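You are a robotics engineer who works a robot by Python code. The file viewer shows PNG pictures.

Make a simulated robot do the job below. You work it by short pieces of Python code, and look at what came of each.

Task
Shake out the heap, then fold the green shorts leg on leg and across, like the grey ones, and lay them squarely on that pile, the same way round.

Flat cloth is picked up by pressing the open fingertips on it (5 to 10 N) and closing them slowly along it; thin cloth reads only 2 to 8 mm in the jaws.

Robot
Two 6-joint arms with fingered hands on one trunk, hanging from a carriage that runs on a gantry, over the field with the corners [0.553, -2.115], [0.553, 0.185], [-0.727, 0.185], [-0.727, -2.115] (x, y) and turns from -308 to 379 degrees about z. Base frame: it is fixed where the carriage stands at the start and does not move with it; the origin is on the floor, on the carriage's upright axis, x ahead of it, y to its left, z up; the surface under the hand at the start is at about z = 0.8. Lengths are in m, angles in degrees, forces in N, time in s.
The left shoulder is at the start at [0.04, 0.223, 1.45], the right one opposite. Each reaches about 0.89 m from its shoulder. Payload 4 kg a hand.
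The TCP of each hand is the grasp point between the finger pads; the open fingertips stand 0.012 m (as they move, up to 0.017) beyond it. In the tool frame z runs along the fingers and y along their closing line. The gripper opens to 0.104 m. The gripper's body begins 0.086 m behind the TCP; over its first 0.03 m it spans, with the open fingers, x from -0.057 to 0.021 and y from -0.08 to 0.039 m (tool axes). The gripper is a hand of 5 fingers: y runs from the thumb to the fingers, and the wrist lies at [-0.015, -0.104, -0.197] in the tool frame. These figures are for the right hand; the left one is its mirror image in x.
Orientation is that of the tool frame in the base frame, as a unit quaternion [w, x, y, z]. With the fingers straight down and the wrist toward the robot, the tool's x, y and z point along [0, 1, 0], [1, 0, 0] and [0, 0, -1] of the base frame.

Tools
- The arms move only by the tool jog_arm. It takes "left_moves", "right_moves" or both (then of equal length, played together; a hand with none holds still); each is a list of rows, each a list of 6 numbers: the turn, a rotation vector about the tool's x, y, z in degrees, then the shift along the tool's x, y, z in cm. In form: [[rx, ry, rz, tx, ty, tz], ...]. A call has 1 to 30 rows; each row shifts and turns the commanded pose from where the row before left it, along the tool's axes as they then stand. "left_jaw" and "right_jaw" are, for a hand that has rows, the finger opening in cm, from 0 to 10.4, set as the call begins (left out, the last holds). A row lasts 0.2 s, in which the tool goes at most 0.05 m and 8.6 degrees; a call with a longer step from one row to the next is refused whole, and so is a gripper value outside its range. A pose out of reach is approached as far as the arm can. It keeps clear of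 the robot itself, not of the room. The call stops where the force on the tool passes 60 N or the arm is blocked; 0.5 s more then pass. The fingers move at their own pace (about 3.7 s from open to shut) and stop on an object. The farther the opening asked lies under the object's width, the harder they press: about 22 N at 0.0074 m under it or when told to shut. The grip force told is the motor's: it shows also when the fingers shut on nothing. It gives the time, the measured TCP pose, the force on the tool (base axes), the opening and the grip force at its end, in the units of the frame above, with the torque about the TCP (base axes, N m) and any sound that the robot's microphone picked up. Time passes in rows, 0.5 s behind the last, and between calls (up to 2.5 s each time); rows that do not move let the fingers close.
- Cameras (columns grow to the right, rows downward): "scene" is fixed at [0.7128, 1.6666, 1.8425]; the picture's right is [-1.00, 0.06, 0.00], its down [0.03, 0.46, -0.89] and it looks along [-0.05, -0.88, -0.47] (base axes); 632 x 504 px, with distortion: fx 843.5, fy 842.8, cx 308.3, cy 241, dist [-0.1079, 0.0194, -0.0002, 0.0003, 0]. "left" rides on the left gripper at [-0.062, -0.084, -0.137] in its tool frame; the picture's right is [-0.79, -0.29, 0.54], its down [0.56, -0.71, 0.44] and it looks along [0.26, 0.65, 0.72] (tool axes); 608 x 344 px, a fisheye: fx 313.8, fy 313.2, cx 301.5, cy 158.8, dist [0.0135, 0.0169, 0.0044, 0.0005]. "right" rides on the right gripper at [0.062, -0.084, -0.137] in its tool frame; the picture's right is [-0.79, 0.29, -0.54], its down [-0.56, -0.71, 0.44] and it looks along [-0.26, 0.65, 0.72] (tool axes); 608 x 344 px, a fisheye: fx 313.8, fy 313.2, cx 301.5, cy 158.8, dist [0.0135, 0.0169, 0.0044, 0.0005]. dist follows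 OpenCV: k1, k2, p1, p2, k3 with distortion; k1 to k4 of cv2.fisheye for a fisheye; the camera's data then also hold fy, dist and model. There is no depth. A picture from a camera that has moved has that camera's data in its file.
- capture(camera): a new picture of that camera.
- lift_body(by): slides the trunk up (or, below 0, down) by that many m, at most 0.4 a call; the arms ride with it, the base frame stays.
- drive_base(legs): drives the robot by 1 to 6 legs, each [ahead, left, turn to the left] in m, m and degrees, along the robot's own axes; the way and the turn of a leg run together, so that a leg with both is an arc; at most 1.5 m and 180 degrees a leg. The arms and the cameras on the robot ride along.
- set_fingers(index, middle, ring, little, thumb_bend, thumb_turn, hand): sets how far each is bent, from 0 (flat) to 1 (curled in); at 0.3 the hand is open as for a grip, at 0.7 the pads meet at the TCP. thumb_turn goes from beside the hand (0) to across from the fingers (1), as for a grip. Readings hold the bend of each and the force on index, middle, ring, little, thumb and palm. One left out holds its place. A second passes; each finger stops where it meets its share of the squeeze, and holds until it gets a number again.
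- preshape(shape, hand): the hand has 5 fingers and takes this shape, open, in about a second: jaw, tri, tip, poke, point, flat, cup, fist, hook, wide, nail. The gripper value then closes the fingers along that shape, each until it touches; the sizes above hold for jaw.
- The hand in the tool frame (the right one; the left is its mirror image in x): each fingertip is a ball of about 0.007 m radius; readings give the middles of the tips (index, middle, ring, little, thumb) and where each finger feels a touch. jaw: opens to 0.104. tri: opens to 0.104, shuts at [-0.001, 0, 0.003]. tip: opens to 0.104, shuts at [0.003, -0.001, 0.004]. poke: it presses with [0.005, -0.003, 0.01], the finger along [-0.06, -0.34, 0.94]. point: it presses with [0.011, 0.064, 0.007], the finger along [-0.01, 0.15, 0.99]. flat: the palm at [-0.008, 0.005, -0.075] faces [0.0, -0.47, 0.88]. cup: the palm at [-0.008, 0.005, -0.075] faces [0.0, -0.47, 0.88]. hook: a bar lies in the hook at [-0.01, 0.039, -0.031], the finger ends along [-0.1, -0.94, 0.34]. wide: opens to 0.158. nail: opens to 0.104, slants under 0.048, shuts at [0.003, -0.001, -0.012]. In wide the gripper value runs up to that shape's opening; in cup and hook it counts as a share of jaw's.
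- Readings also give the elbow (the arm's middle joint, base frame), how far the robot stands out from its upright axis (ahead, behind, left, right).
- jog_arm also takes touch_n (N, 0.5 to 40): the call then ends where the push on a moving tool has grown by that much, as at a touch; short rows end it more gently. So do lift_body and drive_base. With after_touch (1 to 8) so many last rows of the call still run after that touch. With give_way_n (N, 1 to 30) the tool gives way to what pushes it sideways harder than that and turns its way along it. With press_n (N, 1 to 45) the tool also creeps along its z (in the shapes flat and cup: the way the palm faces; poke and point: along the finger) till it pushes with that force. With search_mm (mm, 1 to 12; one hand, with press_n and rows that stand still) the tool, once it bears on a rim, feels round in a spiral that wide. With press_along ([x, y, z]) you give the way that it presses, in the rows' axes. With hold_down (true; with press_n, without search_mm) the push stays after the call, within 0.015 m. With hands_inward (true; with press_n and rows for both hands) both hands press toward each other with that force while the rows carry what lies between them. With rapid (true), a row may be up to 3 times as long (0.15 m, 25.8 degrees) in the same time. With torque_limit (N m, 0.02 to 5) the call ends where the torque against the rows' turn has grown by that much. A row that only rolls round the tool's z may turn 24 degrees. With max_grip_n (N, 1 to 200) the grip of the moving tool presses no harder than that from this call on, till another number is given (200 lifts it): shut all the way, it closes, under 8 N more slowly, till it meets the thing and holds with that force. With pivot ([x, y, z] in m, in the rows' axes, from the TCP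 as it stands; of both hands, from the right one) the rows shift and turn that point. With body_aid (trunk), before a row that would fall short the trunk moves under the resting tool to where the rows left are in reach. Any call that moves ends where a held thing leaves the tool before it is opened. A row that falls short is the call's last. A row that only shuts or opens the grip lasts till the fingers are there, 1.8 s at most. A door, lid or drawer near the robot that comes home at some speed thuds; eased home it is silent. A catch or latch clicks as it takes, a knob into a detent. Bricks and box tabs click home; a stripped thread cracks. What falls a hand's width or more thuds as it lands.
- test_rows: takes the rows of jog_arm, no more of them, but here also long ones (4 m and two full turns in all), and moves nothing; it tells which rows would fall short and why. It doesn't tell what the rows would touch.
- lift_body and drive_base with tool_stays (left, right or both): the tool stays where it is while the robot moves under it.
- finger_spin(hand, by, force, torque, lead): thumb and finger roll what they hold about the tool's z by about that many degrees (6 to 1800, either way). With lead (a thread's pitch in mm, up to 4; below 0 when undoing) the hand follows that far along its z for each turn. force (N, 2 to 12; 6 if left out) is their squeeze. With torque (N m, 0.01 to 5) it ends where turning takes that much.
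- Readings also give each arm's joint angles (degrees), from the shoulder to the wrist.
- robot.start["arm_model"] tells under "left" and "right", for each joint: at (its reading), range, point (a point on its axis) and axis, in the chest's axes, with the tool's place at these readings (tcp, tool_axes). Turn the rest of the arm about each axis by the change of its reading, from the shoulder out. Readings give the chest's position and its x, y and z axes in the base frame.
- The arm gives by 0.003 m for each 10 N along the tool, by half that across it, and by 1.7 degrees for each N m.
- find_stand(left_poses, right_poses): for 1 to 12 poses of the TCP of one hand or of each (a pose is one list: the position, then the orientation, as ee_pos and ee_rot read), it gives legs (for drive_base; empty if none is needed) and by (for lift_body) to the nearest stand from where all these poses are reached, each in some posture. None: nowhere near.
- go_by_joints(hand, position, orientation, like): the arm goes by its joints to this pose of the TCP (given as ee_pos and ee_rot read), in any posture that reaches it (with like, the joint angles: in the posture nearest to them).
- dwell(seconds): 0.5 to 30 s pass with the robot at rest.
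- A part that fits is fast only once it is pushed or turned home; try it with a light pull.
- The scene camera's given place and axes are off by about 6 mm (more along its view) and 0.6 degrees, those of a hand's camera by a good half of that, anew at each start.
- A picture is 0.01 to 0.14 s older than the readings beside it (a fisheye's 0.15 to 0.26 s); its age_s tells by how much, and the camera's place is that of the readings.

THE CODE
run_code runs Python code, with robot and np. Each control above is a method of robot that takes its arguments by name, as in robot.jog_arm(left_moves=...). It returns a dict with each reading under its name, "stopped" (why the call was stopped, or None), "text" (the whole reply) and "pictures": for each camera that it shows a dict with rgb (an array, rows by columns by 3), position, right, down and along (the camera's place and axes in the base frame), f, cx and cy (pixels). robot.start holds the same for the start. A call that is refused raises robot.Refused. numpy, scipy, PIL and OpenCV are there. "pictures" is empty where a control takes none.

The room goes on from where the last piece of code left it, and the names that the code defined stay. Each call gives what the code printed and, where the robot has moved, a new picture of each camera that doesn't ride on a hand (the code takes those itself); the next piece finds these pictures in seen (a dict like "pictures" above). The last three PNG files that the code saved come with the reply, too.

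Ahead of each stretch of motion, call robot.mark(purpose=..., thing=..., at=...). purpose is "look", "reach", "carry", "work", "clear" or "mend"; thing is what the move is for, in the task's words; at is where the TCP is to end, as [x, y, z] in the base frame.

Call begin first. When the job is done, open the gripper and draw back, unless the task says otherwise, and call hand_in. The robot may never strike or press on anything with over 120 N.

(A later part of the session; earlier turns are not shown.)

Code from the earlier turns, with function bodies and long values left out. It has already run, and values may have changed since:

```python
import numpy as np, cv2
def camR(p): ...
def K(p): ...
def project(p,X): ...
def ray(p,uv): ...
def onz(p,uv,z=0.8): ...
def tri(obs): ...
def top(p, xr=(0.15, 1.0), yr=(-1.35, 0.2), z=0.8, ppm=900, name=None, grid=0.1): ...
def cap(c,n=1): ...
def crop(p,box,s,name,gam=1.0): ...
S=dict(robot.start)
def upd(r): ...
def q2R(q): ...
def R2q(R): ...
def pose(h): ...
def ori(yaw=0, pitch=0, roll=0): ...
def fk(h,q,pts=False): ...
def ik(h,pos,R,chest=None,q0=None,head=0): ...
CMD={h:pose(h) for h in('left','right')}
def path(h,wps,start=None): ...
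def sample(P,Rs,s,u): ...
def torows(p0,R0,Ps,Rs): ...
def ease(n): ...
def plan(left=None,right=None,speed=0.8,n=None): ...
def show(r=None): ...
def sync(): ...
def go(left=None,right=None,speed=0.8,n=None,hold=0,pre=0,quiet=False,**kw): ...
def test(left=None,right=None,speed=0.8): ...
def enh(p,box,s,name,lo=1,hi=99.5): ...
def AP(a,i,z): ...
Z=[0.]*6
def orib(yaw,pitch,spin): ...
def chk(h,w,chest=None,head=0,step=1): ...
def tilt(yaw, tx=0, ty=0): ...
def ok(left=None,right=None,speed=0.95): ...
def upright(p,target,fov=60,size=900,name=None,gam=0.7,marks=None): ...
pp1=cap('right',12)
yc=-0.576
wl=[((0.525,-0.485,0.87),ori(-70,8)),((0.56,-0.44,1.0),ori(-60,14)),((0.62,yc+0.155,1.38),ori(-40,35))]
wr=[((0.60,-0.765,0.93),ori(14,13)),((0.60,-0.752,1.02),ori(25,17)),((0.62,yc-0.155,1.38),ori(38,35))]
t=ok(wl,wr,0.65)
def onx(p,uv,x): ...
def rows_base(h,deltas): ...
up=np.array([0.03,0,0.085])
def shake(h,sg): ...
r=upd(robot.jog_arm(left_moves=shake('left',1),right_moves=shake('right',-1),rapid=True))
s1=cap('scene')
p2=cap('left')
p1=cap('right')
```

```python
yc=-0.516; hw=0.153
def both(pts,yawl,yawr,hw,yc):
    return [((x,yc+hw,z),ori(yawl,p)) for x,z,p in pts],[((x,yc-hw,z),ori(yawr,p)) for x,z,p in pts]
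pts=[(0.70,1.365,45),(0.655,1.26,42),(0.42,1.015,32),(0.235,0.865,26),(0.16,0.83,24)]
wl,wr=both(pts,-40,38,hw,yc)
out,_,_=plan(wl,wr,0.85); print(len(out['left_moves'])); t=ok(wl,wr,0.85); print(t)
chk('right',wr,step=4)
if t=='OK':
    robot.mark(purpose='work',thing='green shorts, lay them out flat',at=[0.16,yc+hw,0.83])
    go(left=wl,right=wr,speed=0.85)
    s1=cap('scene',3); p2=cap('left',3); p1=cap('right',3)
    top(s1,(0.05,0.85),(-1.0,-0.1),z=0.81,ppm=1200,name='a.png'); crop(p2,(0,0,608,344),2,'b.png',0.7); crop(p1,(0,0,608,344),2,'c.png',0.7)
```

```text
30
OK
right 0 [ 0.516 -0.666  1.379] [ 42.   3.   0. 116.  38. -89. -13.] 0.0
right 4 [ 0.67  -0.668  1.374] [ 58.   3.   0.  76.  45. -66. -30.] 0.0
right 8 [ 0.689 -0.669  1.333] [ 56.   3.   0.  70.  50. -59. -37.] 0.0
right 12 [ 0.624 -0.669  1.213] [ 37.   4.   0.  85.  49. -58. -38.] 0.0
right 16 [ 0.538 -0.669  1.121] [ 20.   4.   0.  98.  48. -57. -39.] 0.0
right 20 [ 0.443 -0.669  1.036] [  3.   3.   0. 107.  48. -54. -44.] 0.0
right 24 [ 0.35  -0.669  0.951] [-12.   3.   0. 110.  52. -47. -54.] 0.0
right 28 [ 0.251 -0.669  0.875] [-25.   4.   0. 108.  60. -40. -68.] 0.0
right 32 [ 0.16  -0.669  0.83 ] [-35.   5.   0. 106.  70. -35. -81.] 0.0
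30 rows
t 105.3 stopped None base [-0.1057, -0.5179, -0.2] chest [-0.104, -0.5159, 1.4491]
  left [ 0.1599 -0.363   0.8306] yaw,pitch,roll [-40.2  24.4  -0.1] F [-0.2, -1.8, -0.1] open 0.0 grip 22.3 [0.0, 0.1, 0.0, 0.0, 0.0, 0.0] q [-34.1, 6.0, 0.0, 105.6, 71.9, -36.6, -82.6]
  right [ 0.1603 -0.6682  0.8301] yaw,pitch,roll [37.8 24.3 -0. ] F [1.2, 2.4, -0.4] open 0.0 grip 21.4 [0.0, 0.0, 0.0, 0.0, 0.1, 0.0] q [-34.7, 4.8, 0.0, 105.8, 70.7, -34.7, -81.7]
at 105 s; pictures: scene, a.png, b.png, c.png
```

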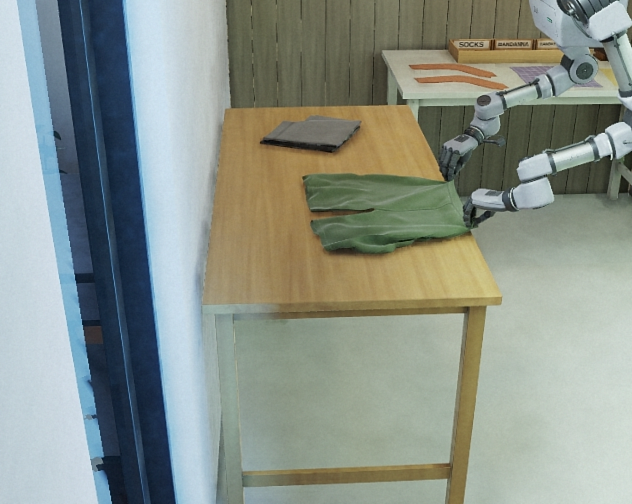

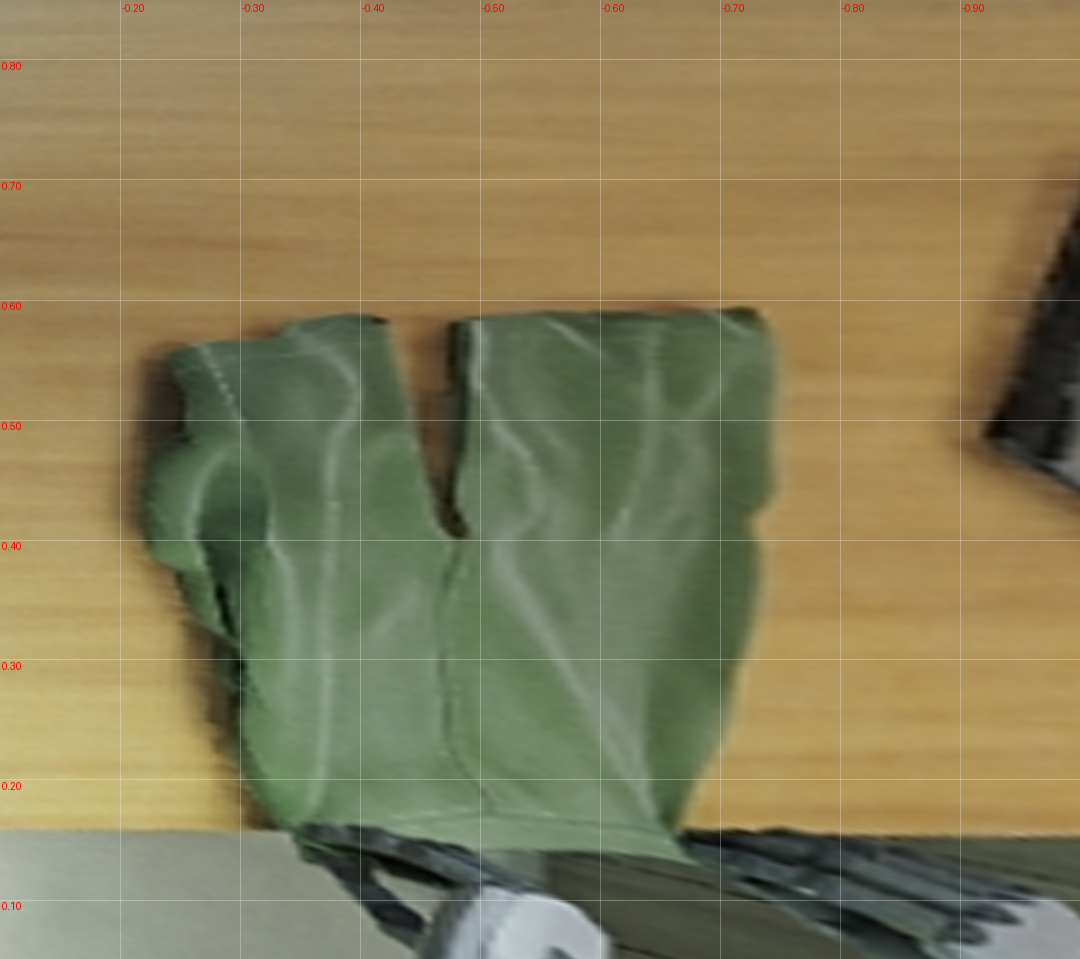

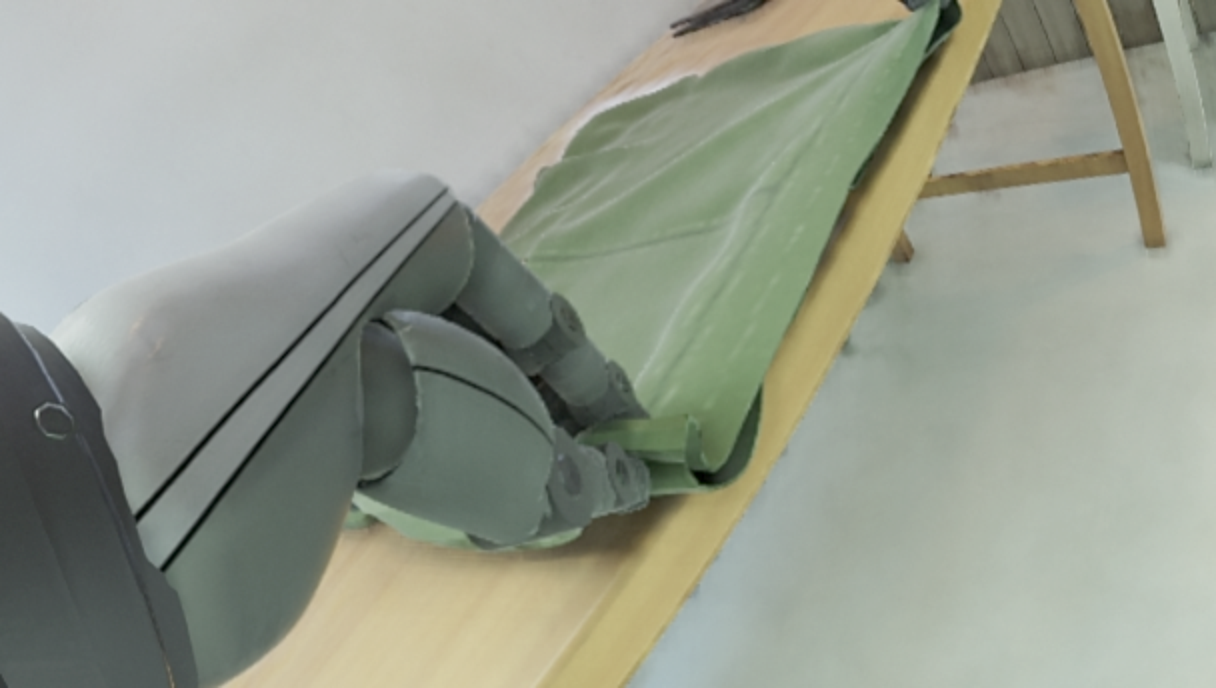

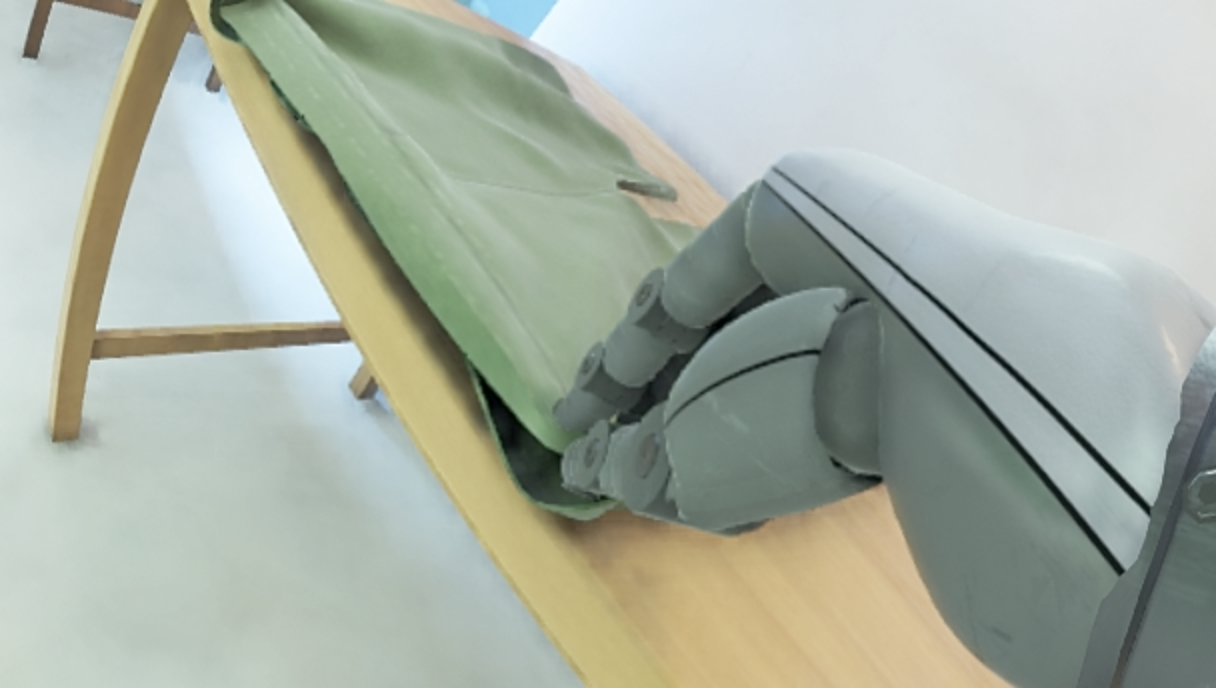

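```python
robot.mark(purpose='mend',thing='green shorts, regrip the waistband at its corners',at=[0.135,yc+hw,0.818])
wl,wr=both([(0.138,0.818,26)],-40,38,hw,yc)
go(left=wl,right=wr,n=3,quiet=True)
r=upd(robot.jog_arm(left_moves=[Z],right_moves=[Z],left_jaw=4.5,right_jaw=4.5))
wl=[((0.125,yc+hw+0.012,0.842),ori(-36,27)),((0.095,yc+0.185,0.875),ori(-22,30))]
wr=[((0.125,yc-hw-0.012,0.842),ori(34,27)),((0.095,yc-0.18,0.875),ori(22,30))]
t=ok(wl,wr,0.5); print(t)
if t=='OK':
    go(left=wl,right=wr,speed=0.5)
    s1=cap('scene',3); p2=cap('left',6); p1=cap('right',6)
    crop(s1,(290,160,500,265),6,'a.png',0.7); crop(p2,(200,0,608,344),3,'b.png',0.8); crop(p1,(0,0,408,344),3,'c.png',0.8)
```

```text
OK
6 rows
t 110.1 stopped None base [-0.1057, -0.5179, -0.2] chest [-0.1041, -0.5161, 1.4491]
  left [ 0.0961 -0.3319  0.8761] yaw,pitch,roll [-22.   30.1   0. ] F [-0.6, -0.1, -0.1] open 0.0454 grip 0.1 [0.0, 0.0, 0.1, 0.0, 0.1, 0.0] q [-51.2, 13.3, 0.0, 114.8, 111.0, -14.8, -108.3]
  right [ 0.0953 -0.6969  0.8752] yaw,pitch,roll [21.8 29.9 -0.1] F [0.8, 0.3, 0.1] open 0.0457 grip 0.1 [0.1, 0.0, 0.0, 0.0, 0.0, 0.0] q [-51.2, 11.9, 0.0, 114.9, 108.2, -15.2, -106.8]
at 110 s; pictures: scene, a.png, b.png, c.png
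```

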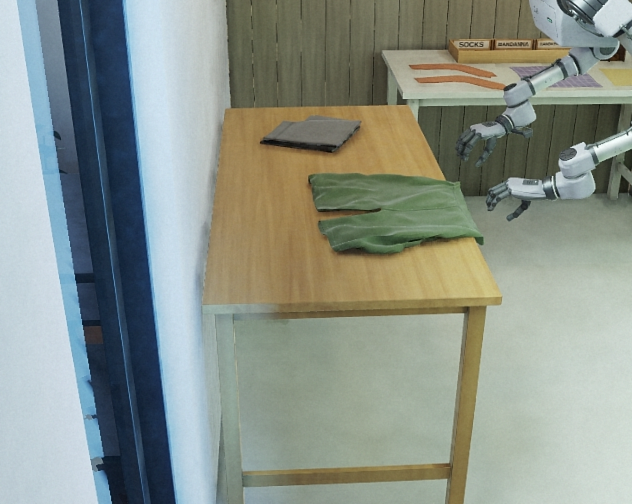

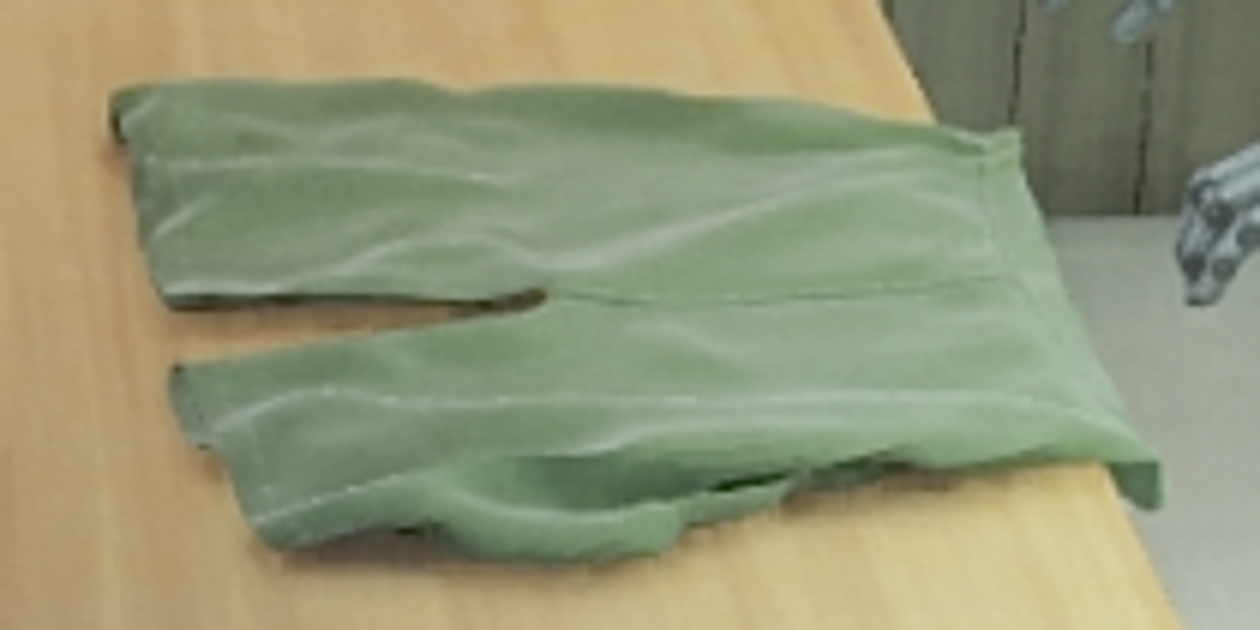

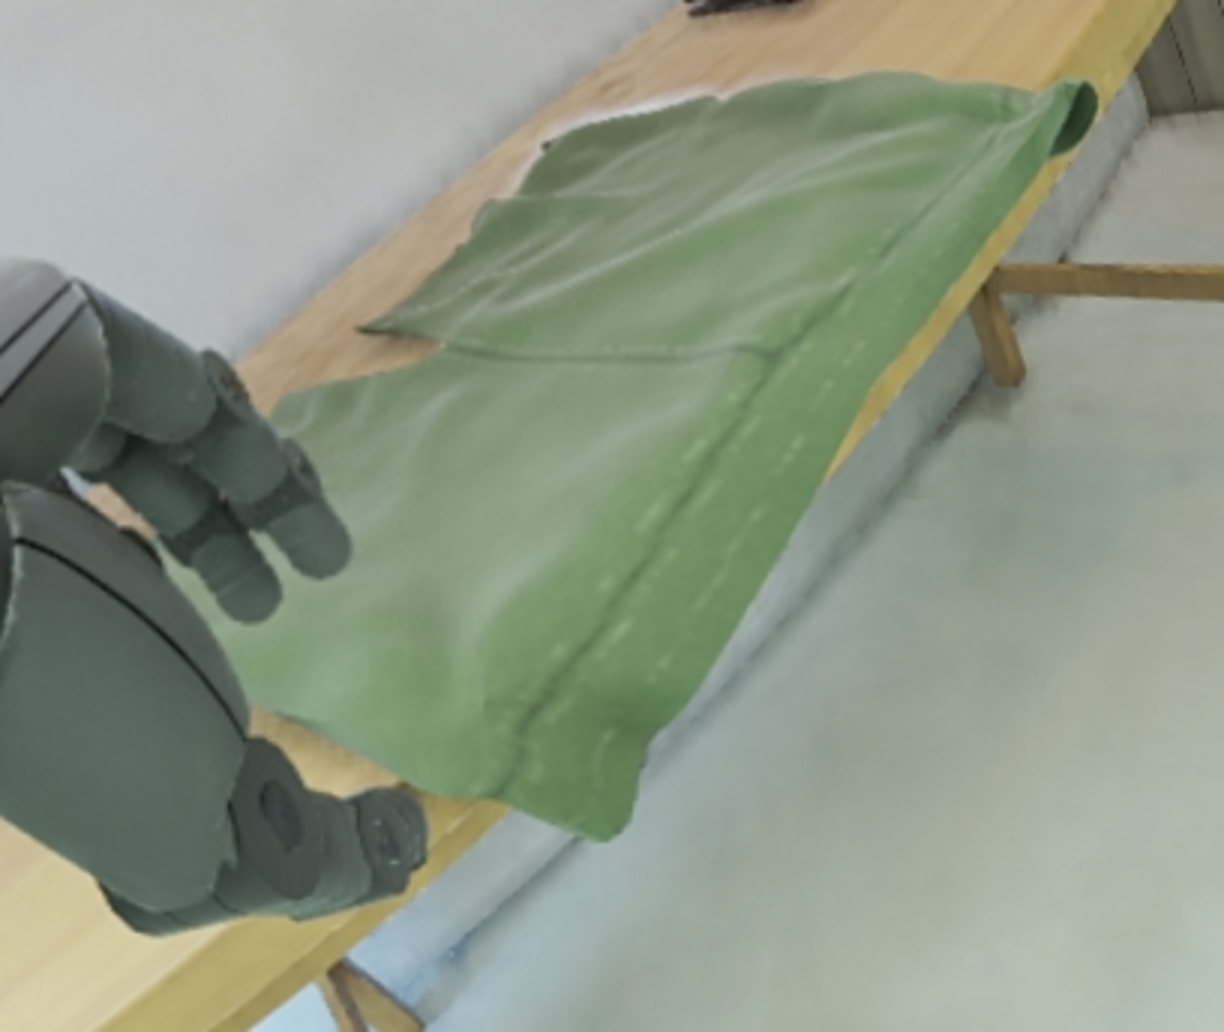

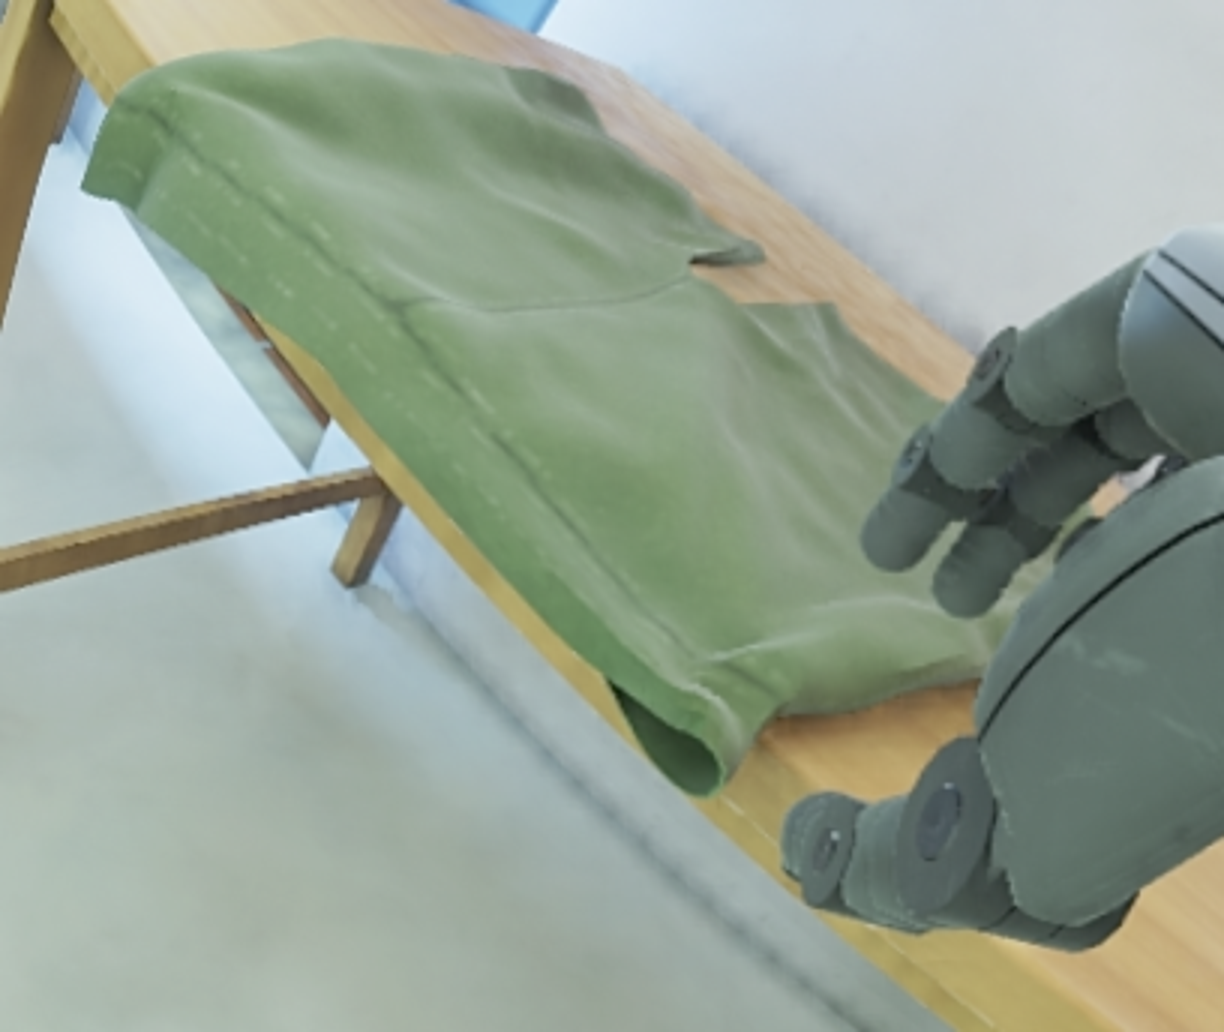

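```python
L=lambda u,v:(p2,(200+u/3,v/3)); Rr_=lambda u,v:(p1,(u/3,v/3))
for nm,o in dict(Lcorner=[L(612,840),Rr_(82,188)],Lnotch=[L(648,748),Rr_(125,205)],Lband=[L(520,745),Rr_(160,122)],
   centre=[L(775,355),Rr_(400,303)],crotch=[L(445,345),Rr_(690,263)],
   Rtop=[L(1082,82),Rr_(690,735)],Rside=[L(1097,105),Rr_(724,780)],Rbot=[L(1075,148),Rr_(670,780)],Rcross=[L(1050,155),Rr_(607,678)]).items():
    X,e=tri(o); print(nm,np.round(X,4),e)
enh(p1,(180,190,300,290),9,'a.png'); enh(p2,(290,200,450,300),7,'b.png')
top(p2,(0.08,0.62),(-0.78,-0.18),z=0.81,ppm=1700,name='c.png',grid=0.05)
```

```text
Lcorner [ 0.1238 -0.3558  0.7593] [array([1.3, 1.3]), array([ 1.1, -0.7])]
Lnotch [ 0.1312 -0.3805  0.7674] [array([1.4, 1.4]), array([ 1.2, -0.9])]
Lband [ 0.147  -0.3556  0.7902] [array([-0.2, -0.2]), array([-0.1,  0.1])]
centre [ 0.1691 -0.5016  0.8066] [array([-0.5, -0.5]), array([-0.5,  0.5])]
crotch [ 0.3842 -0.4828  0.8182] [array([-1. , -1.1]), array([-0.9,  1. ])]
Rtop [ 0.1276 -0.6729  0.8063] [array([0.1, 0.1]), array([ 0.2, -0.1])]
Rside [ 0.1345 -0.6862  0.7929] [array([-2.4, -1.9]), array([-3.2,  3.3])]
Rbot [ 0.1429 -0.6752  0.7777] [array([0.1, 0.1]), array([ 0.1, -0.1])]
Rcross [ 0.1372 -0.645   0.7919] [array([-0.4, -0.3]), array([-0.4,  0.5])]
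at 110 s; pictures: a.png, b.png, c.png
```

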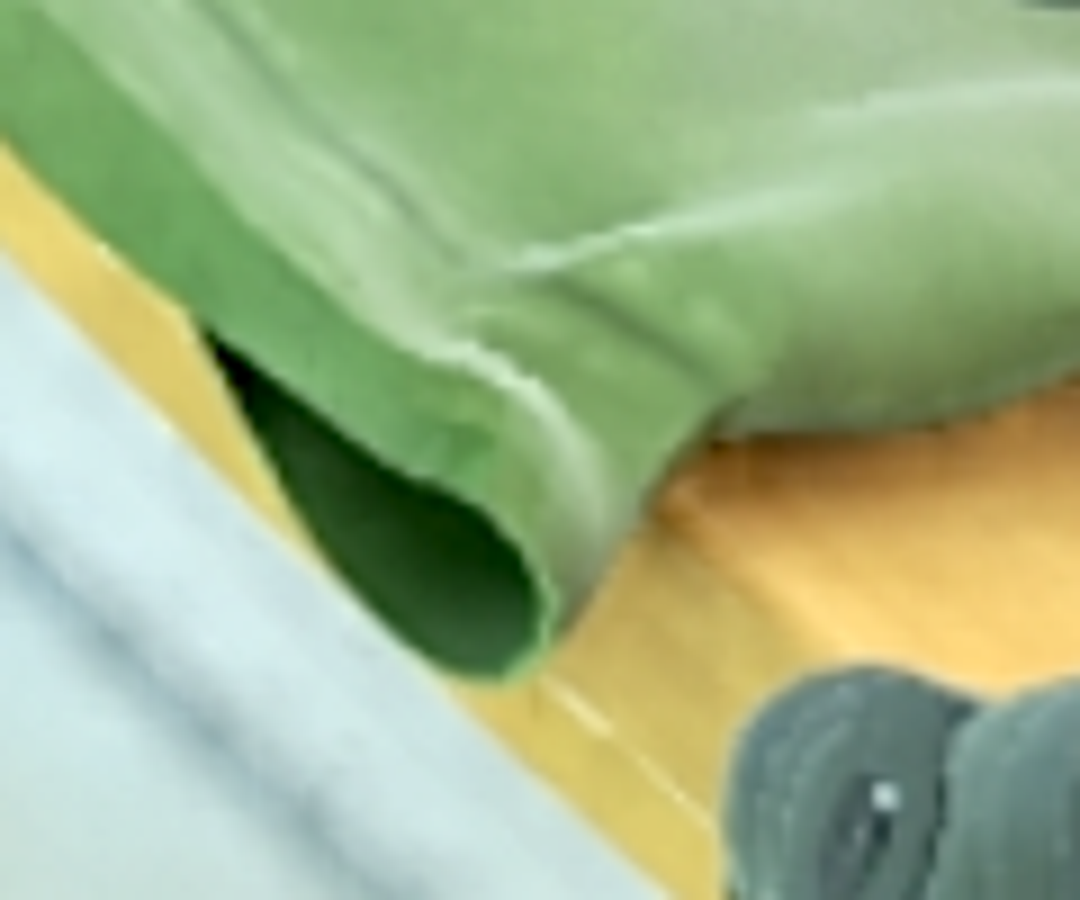

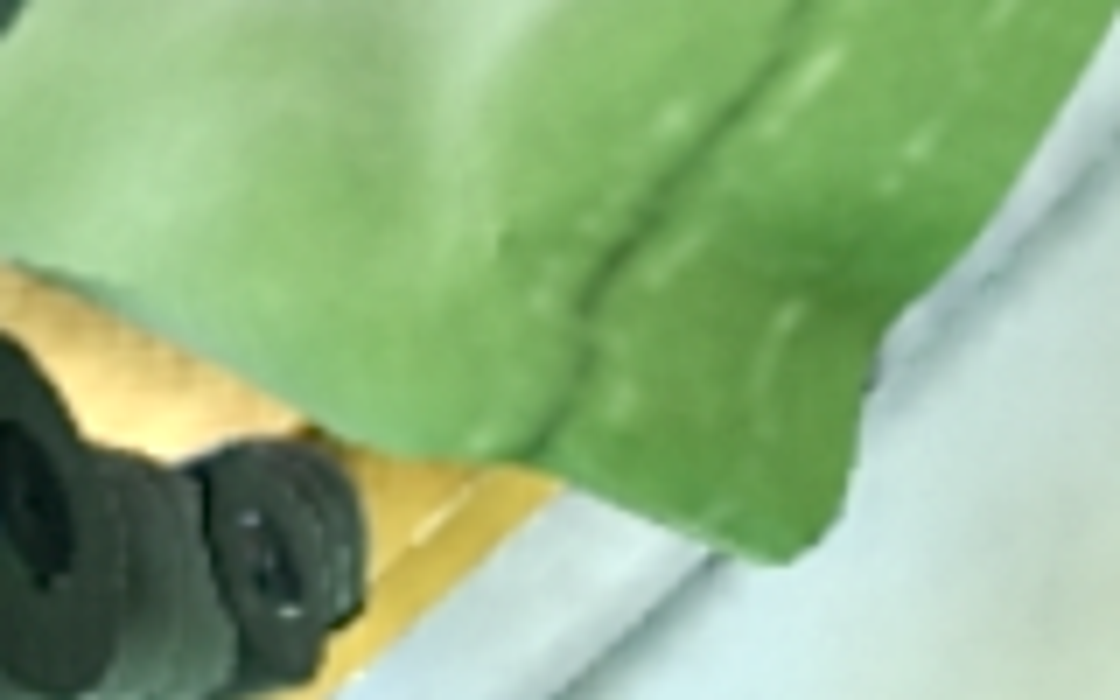

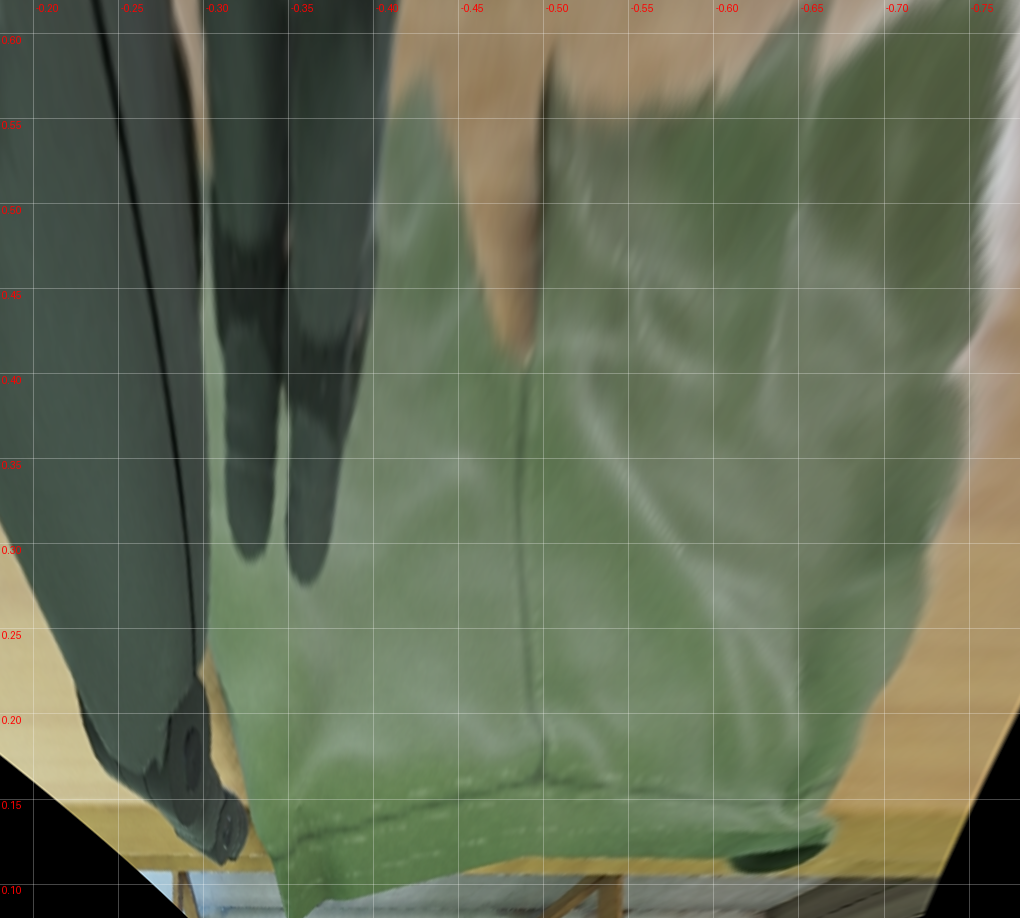

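```python
for bx,cz in [(-0.104,1.27),(-0.104,1.32),(-0.25,1.25),(-0.35,1.2)]:
    print(bx,cz)
    for h,pos,o in [('left',(0.09,-0.40,0.78),(-25,80)),('left',(0.14,-0.43,0.82),(-25,80)),('left',(0.14,-0.31,0.84),(-25,80)),('right',(0.09,-0.675,0.785),(20,65)),('right',(0.14,-0.675,0.795),(20,65))]:
        print('  ',h,pos,o,ik(h,pos,ori(*o),[bx,-0.516,cz]),ik(h,pos,ori(*o),[bx,-0.516,cz],q0=[-30,5,0,80,-20,40,20]))
for yl,pl_ in [(-25,80),(-30,75)]:
    wl=[((0.06,-0.37,0.96),ori(yl,pl_))]; wr=[((0.06,-0.69,0.96),ori(22,65))]
    print(ok(wl,wr,0.8))
```

```text
-0.104 1.27
   left (0.09, -0.4, 0.78) (-25, 80) (array([ -39.,    7.,    0.,   78.,  164.,  -81., -163.]), 1.4) (array([-38.,  -7.,   0.,  69., -29.,  88.,  10.]), 0.0)
   left (0.14, -0.43, 0.82) (-25, 80) (array([ -39.,    4.,    0.,   91.,  160.,  -69., -159.]), 0.0) (array([-38., -12.,   0.,  80., -34.,  78.,  15.]), 0.0)
   left (0.14, -0.31, 0.84) (-25, 80) (array([ -36.,   22.,    0.,   90.,  164.,  -70., -154.]), 65.3) (array([-41.,   4.,   0.,  87., -19.,  75.,  19.]), 0.0)
   right (0.09, -0.675, 0.785) (20, 65) (array([ -48.,   14.,    0.,   97.,  164.,  -55., -160.]), 28.8) (array([-49.,  -5.,   0.,  87., -26.,  66.,  13.]), 0.0)
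   right (0.14, -0.675, 0.795) (20, 65) (array([ -44.,   15.,    0.,  101.,  164.,  -48., -158.]), 23.3) (array([-44.,  -5.,   0.,  90., -28.,  59.,  17.]), 0.0)
-0.104 1.32
   left (0.09, -0.4, 0.78) (-25, 80) (array([ -30.,    6.,    0.,   60.,  163.,  -90., -165.]), 0.0) (array([-29.,  -6.,   0.,  49., -27.,  96.,   5.]), 0.0)
   left (0.14, -0.43, 0.82) (-25, 80) (array([ -32.,    3.,    0.,   76.,  160.,  -77., -162.]), 0.0) (array([-31., -10.,   0.,  64., -31.,  84.,   9.]), 0.0)
   left (0.14, -0.31, 0.84) (-25, 80) (array([ -30.,   20.,    0.,   76.,  164.,  -79., -155.]), 48.0) (array([-34.,   3.,   0.,  72., -19.,  82.,  16.]), 0.0)
   right (0.09, -0.675, 0.785) (20, 65) (array([ -42.,   12.,    0.,   83.,  164.,  -64., -162.]), 20.1) (array([-41.,  -4.,   0.,  73., -24.,  72.,  10.]), 0.0)
   right (0.14, -0.675, 0.795) (20, 65) (array([ -38.,   13.,    0.,   87.,  164.,  -57., -159.]), 15.7) (array([-38.,  -4.,   0.,  76., -25.,  65.,  13.]), 0.0)
-0.25 1.25
   left (0.09, -0.4, 0.78) (-25, 80) (array([ -25.,    7.,    0.,   82.,  162.,  -65., -156.]), 0.0) (array([-24.,  -7.,   0.,  71., -30.,  72.,  17.]), 0.0)
   left (0.14, -0.43, 0.82) (-25, 80) (array([ -22.,    3.,    0.,   90.,  156.,  -54., -151.]), 0.0) (array([-21., -12.,   0.,  78., -35.,  64.,  20.]), 0.0)
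   left (0.14, -0.31, 0.84) (-25, 80) (array([ -21.,   23.,    0.,   92.,  164.,  -53., -144.]), 38.5) (array([-23.,   4.,   0.,  84., -22.,  61.,  26.]), 0.0)
   right (0.09, -0.675, 0.785) (20, 65) (array([ -33.,   15.,    0.,  100.,  164.,  -39., -153.]), 5.9) (array([-33.,  -5.,   0.,  90., -31.,  49.,  22.]), 0.0)
   right (0.14, -0.675, 0.795) (20, 65) (array([ -27.,   14.,    0.,   99.,  162.,  -35., -150.]), 0.0) (array([-27.,  -4.,   0.,  89., -33.,  44.,  25.]), 0.0)
-0.35 1.2
   left (0.09, -0.4, 0.78) (-25, 80) (array([ -16.,    8.,    0.,   88.,  158.,  -51., -148.]), 0.0) (array([-15.,  -8.,   0.,  76., -32.,  60.,  23.]), 0.0)
   left (0.14, -0.43, 0.82) (-25, 80) (array([ -11.,    3.,    0.,   93.,  149.,  -42., -142.]), 0.0) (array([-10., -12.,   0.,  79., -38.,  52.,  27.]), 0.0)
   left (0.14, -0.31, 0.84) (-25, 80) (array([ -10.,   23.,    0.,   93.,  164.,  -41., -138.]), 15.7) (array([-10.,   5.,   0.,  84., -25.,  50.,  33.]), 0.0)
   right (0.09, -0.675, 0.785) (20, 65) (array([ -22.,   15.,    0.,  106.,  154.,  -25., -139.]), 0.0) (array([-22.,  -4.,   0.,  93., -38.,  37.,  33.]), 0.0)
   right (0.14, -0.675, 0.795) (20, 65) (array([ -15.,   13.,    0.,  105.,  141.,  -21., -127.]), 0.0) (array([-14.,  -4.,   0.,  89., -40.,  34.,  36.]), 0.0)
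left hand would fall short: row 4, 5, 6, 7 (row 4: joint 4 at its end (1 is at the shoulder); short by 0.012 m and 6.0 degrees; another posture of the arm reaches the las
left hand would fall short: row 6 (row 6: joint 4 at its end (1 is at the shoulder); short by 0.016 m and 7.0 degrees; another posture of the arm reaches the last pose; w
at 110 s; pictures: scene
```

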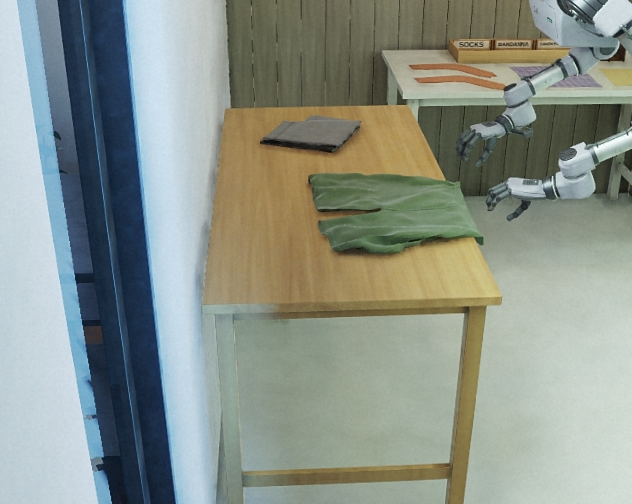

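```python
for bx,cz in [(-0.104,1.28),(-0.104,1.33),(-0.2,1.28)]:
    print(bx,cz)
    for pos,o in [((0.09,-0.42,0.79),(-38,65,0)),((0.16,-0.42,0.79),(-38,70,0)),((0.18,-0.42,0.87),(-38,65,-10)),((0.19,-0.34,0.86),(-38,65,-40)),((0.19,-0.30,0.85),(-38,60,-70)),((0.25,-0.32,1.0),(-45,45,-60))]:
        print('  ',pos,o,ik('left',pos,orib(*o),[bx,-0.516,cz]))
# thumb's direction from the pictures of the open left hand
print(S['left_fingertips'])
```

```text
-0.104 1.28
   (0.09, -0.42, 0.79) (-38, 65, 0) (array([ -45.,   12.,    0.,   98.,  149.,  -59., -147.]), 0.0)
   (0.16, -0.42, 0.79) (-38, 70, 0) (array([ -34.,   11.,    0.,   92.,  149.,  -61., -144.]), 0.0)
   (0.18, -0.42, 0.87) (-38, 65, -10) (array([ -43.,   13.,    0.,  117.,  145.,  -37., -127.]), 0.0)
   (0.19, -0.34, 0.86) (-38, 65, -40) (array([-49.,  14.,   0., 133., 104.,  -5., -61.]), 39.3)
   (0.19, -0.3, 0.85) (-38, 60, -70) (array([-51.,  19.,   0., 132., 114.,  10., -44.]), 0.0)
   (0.25, -0.32, 1.0) (-45, 45, -60) (array([-35.,  59.,   0., 144., 164.,  31., -72.]), 42.9)
-0.104 1.33
   (0.09, -0.42, 0.79) (-38, 65, 0) (array([ -38.,   10.,    0.,   84.,  148.,  -66., -150.]), 0.0)
   (0.16, -0.42, 0.79) (-38, 70, 0) (array([ -28.,    9.,    0.,   77.,  149.,  -69., -148.]), 0.0)
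   (0.18, -0.42, 0.87) (-38, 65, -10) (array([ -38.,   11.,    0.,  105.,  147.,  -45., -132.]), 0.0)
   (0.19, -0.34, 0.86) (-38, 65, -40) (array([ -39.,   19.,    0.,  105.,  164.,  -30., -115.]), 30.2)
   (0.19, -0.3, 0.85) (-38, 60, -70) (array([-48.,   8.,   0., 123.,  84.,   2., -22.]), 5.1)
   (0.25, -0.32, 1.0) (-45, 45, -60) (array([-39.,  50.,   0., 144., 164.,  33., -82.]), 14.7)
-0.2 1.28
   (0.09, -0.42, 0.79) (-38, 65, 0) (array([ -33.,   11.,    0.,   98.,  143.,  -52., -137.]), 0.0)
   (0.16, -0.42, 0.79) (-38, 70, 0) (array([ -22.,   10.,    0.,   88.,  144.,  -56., -137.]), 0.0)
   (0.18, -0.42, 0.87) (-38, 65, -10) (array([ -29.,    9.,    0.,  114.,  129.,  -32., -110.]), 0.0)
   (0.19, -0.34, 0.86) (-38, 65, -40) (array([-32.,  16.,   0., 121., 121.,  -8., -72.]), 16.9)
   (0.19, -0.3, 0.85) (-38, 60, -70) (array([-34.,  23.,   0., 122., 153.,  13., -76.]), 0.0)
   (0.25, -0.32, 1.0) (-45, 45, -60) (array([-27.,  54.,   0., 140., 164.,  31., -76.]), 58.4)
[[-0.0084, 0.0302, 0.0036], [0.0094, 0.0299, 0.0038], [0.0275, 0.0296, -0.0008], [0.049, 0.0304, -0.0126], [0.0, -0.0304, 0.0032]]
at 110 s; pictures: none, as the robot has not moved
```

```python
for bx,cz in [(-0.104,1.27),(-0.104,1.33),(-0.22,1.27)]:
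    print(bx,cz)
    for pos,o in [((0.11,-0.43,0.80),(-34,55,0)),((0.175,-0.43,0.80),(-34,55,0)),((0.19,-0.42,0.87),(-34,55,0)),((0.20,-0.36,0.87),(-25,50,0)),((0.20,-0.305,0.86),(-20,48,0)),((0.20,-0.305,0.86),(-12,45,0))]:
        print('  ',pos,o,ik('left',pos,orib(*o),[bx,-0.516,cz]))
```

```text
-0.104 1.27
   (0.11, -0.43, 0.8) (-34, 55, 0) (array([ -51.,    9.,    0.,  115.,  135.,  -40., -135.]), 0.0)
   (0.175, -0.43, 0.8) (-34, 55, 0) (array([ -42.,    7.,    0.,  116.,  123.,  -36., -122.]), 0.0)
   (0.19, -0.42, 0.87) (-34, 55, 0) (array([ -45.,    7.,    0.,  132.,  106.,  -30., -101.]), 0.0)
   (0.2, -0.36, 0.87) (-25, 50, 0) (array([ -47.,   26.,    0.,  131.,  143.,   -9., -125.]), 2.5)
   (0.2, -0.305, 0.86) (-20, 48, 0) (array([-50.,  25.,   0., 136.,  95.,  -2., -79.]), 6.7)
   (0.2, -0.305, 0.86) (-12, 45, 0) (array([ -51.,   25.,    0.,  137.,  120.,    6., -104.]), 0.0)
-0.104 1.33
   (0.11, -0.43, 0.8) (-34, 55, 0) (array([ -44.,    7.,    0.,  100.,  139.,  -47., -143.]), 0.0)
   (0.175, -0.43, 0.8) (-34, 55, 0) (array([ -36.,    7.,    0.,  100.,  133.,  -42., -134.]), 0.0)
   (0.19, -0.42, 0.87) (-34, 55, 0) (array([ -41.,    9.,    0.,  118.,  122.,  -33., -118.]), 0.0)
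   (0.2, -0.36, 0.87) (-25, 50, 0) (array([ -43.,   20.,    0.,  120.,  141.,  -19., -128.]), 0.0)
   (0.2, -0.305, 0.86) (-20, 48, 0) (array([-45.,  22.,   0., 126., 111.,  -6., -96.]), 19.4)
   (0.2, -0.305, 0.86) (-12, 45, 0) (array([-47.,  14.,   0., 128.,  99.,  -3., -90.]), 7.6)
-0.22 1.27
   (0.11, -0.43, 0.8) (-34, 55, 0) (array([ -35.,    5.,    0.,  115.,  114.,  -34., -112.]), 0.0)
   (0.175, -0.43, 0.8) (-34, 55, 0) (array([ -25.,    2.,    0.,  110.,  104.,  -34., -102.]), 0.0)
   (0.19, -0.42, 0.87) (-34, 55, 0) (array([-26.,   0.,   0., 124.,  82., -34., -79.]), 0.0)
   (0.2, -0.36, 0.87) (-25, 50, 0) (array([-27.,   3.,   0., 127.,  66., -26., -61.]), 0.0)
   (0.2, -0.305, 0.86) (-20, 48, 0) (array([-29.,  11.,   0., 125.,  61., -17., -51.]), 0.0)
   (0.2, -0.305, 0.86) (-12, 45, 0) (array([ -30.,   27.,    0.,  121.,  164.,    5., -141.]), 14.0)
at 110 s; pictures: none, as the robot has not moved
```

```python
ym=-0.512
wl=[((0.07,ym+0.095,0.94),ori(-34,55))]; wr=[((0.07,ym-0.095,0.94),ori(34,55))]
t=ok(wl,wr,0.8); print(t)
if t=='OK':
    robot.mark(purpose='mend',thing='green shorts, thumbs into the waist opening',at=[0.07,ym+0.095,0.79])
    go(left=wl,right=wr,speed=0.7,left_jaw=6.0,right_jaw=6.0,quiet=True)
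    r=upd(robot.lift_body(by=-0.15)); sync(); show(r); print(S['left_fingertips'],S['right_fingertips'])
    p2=cap('left',6); p1=cap('right',6); s1=cap('scene',4)
    crop(s1,(400,150,580,290),6,'a.png',0.7); crop(p2,(200,0,608,344),3,'b.png',0.6); crop(p1,(0,0,408,344),3,'c.png',0.6)
```

```text
OK
t 114.2 stopped None base [-0.1057, -0.5179, -0.2] chest [-0.104, -0.516, 1.299]
  left [ 0.0707 -0.4174  0.791 ] yaw,pitch,roll [-34.1  54.8  -0.3] F [-1.0, -0.1, -0.3] open 0.0583 grip 0.1 [0.0, 0.0, 0.0, 0.1, 0.0, 0.0] q [-50.7, 10.9, 0.0, 104.4, 145.0, -47.9, -146.2]
  right [ 0.0707 -0.6071  0.7908] yaw,pitch,roll [33.9 54.9 -0. ] F [1.1, 0.9, -0.6] open 0.0587 grip 0.0 [0.0, 0.0, 0.0, 0.1, 0.1, 0.1] q [-50.7, 9.3, 0.0, 104.6, 143.4, -48.0, -146.1]
[[-0.01, 0.0365, 0.0054], [0.0102, 0.0374, 0.0047], [0.0286, 0.0376, 0.0001], [0.0509, 0.0372, -0.0118], [0.0008, -0.0379, 0.0025]] [[0.0083, 0.037, 0.0047], [-0.01, 0.0366, 0.0046], [-0.0289, 0.0379, -0.0001], [-0.0508, 0.0367, -0.0119], [-0.0003, -0.0376, 0.0031]]
at 114 s; pictures: scene, a.png, b.png, c.png
```

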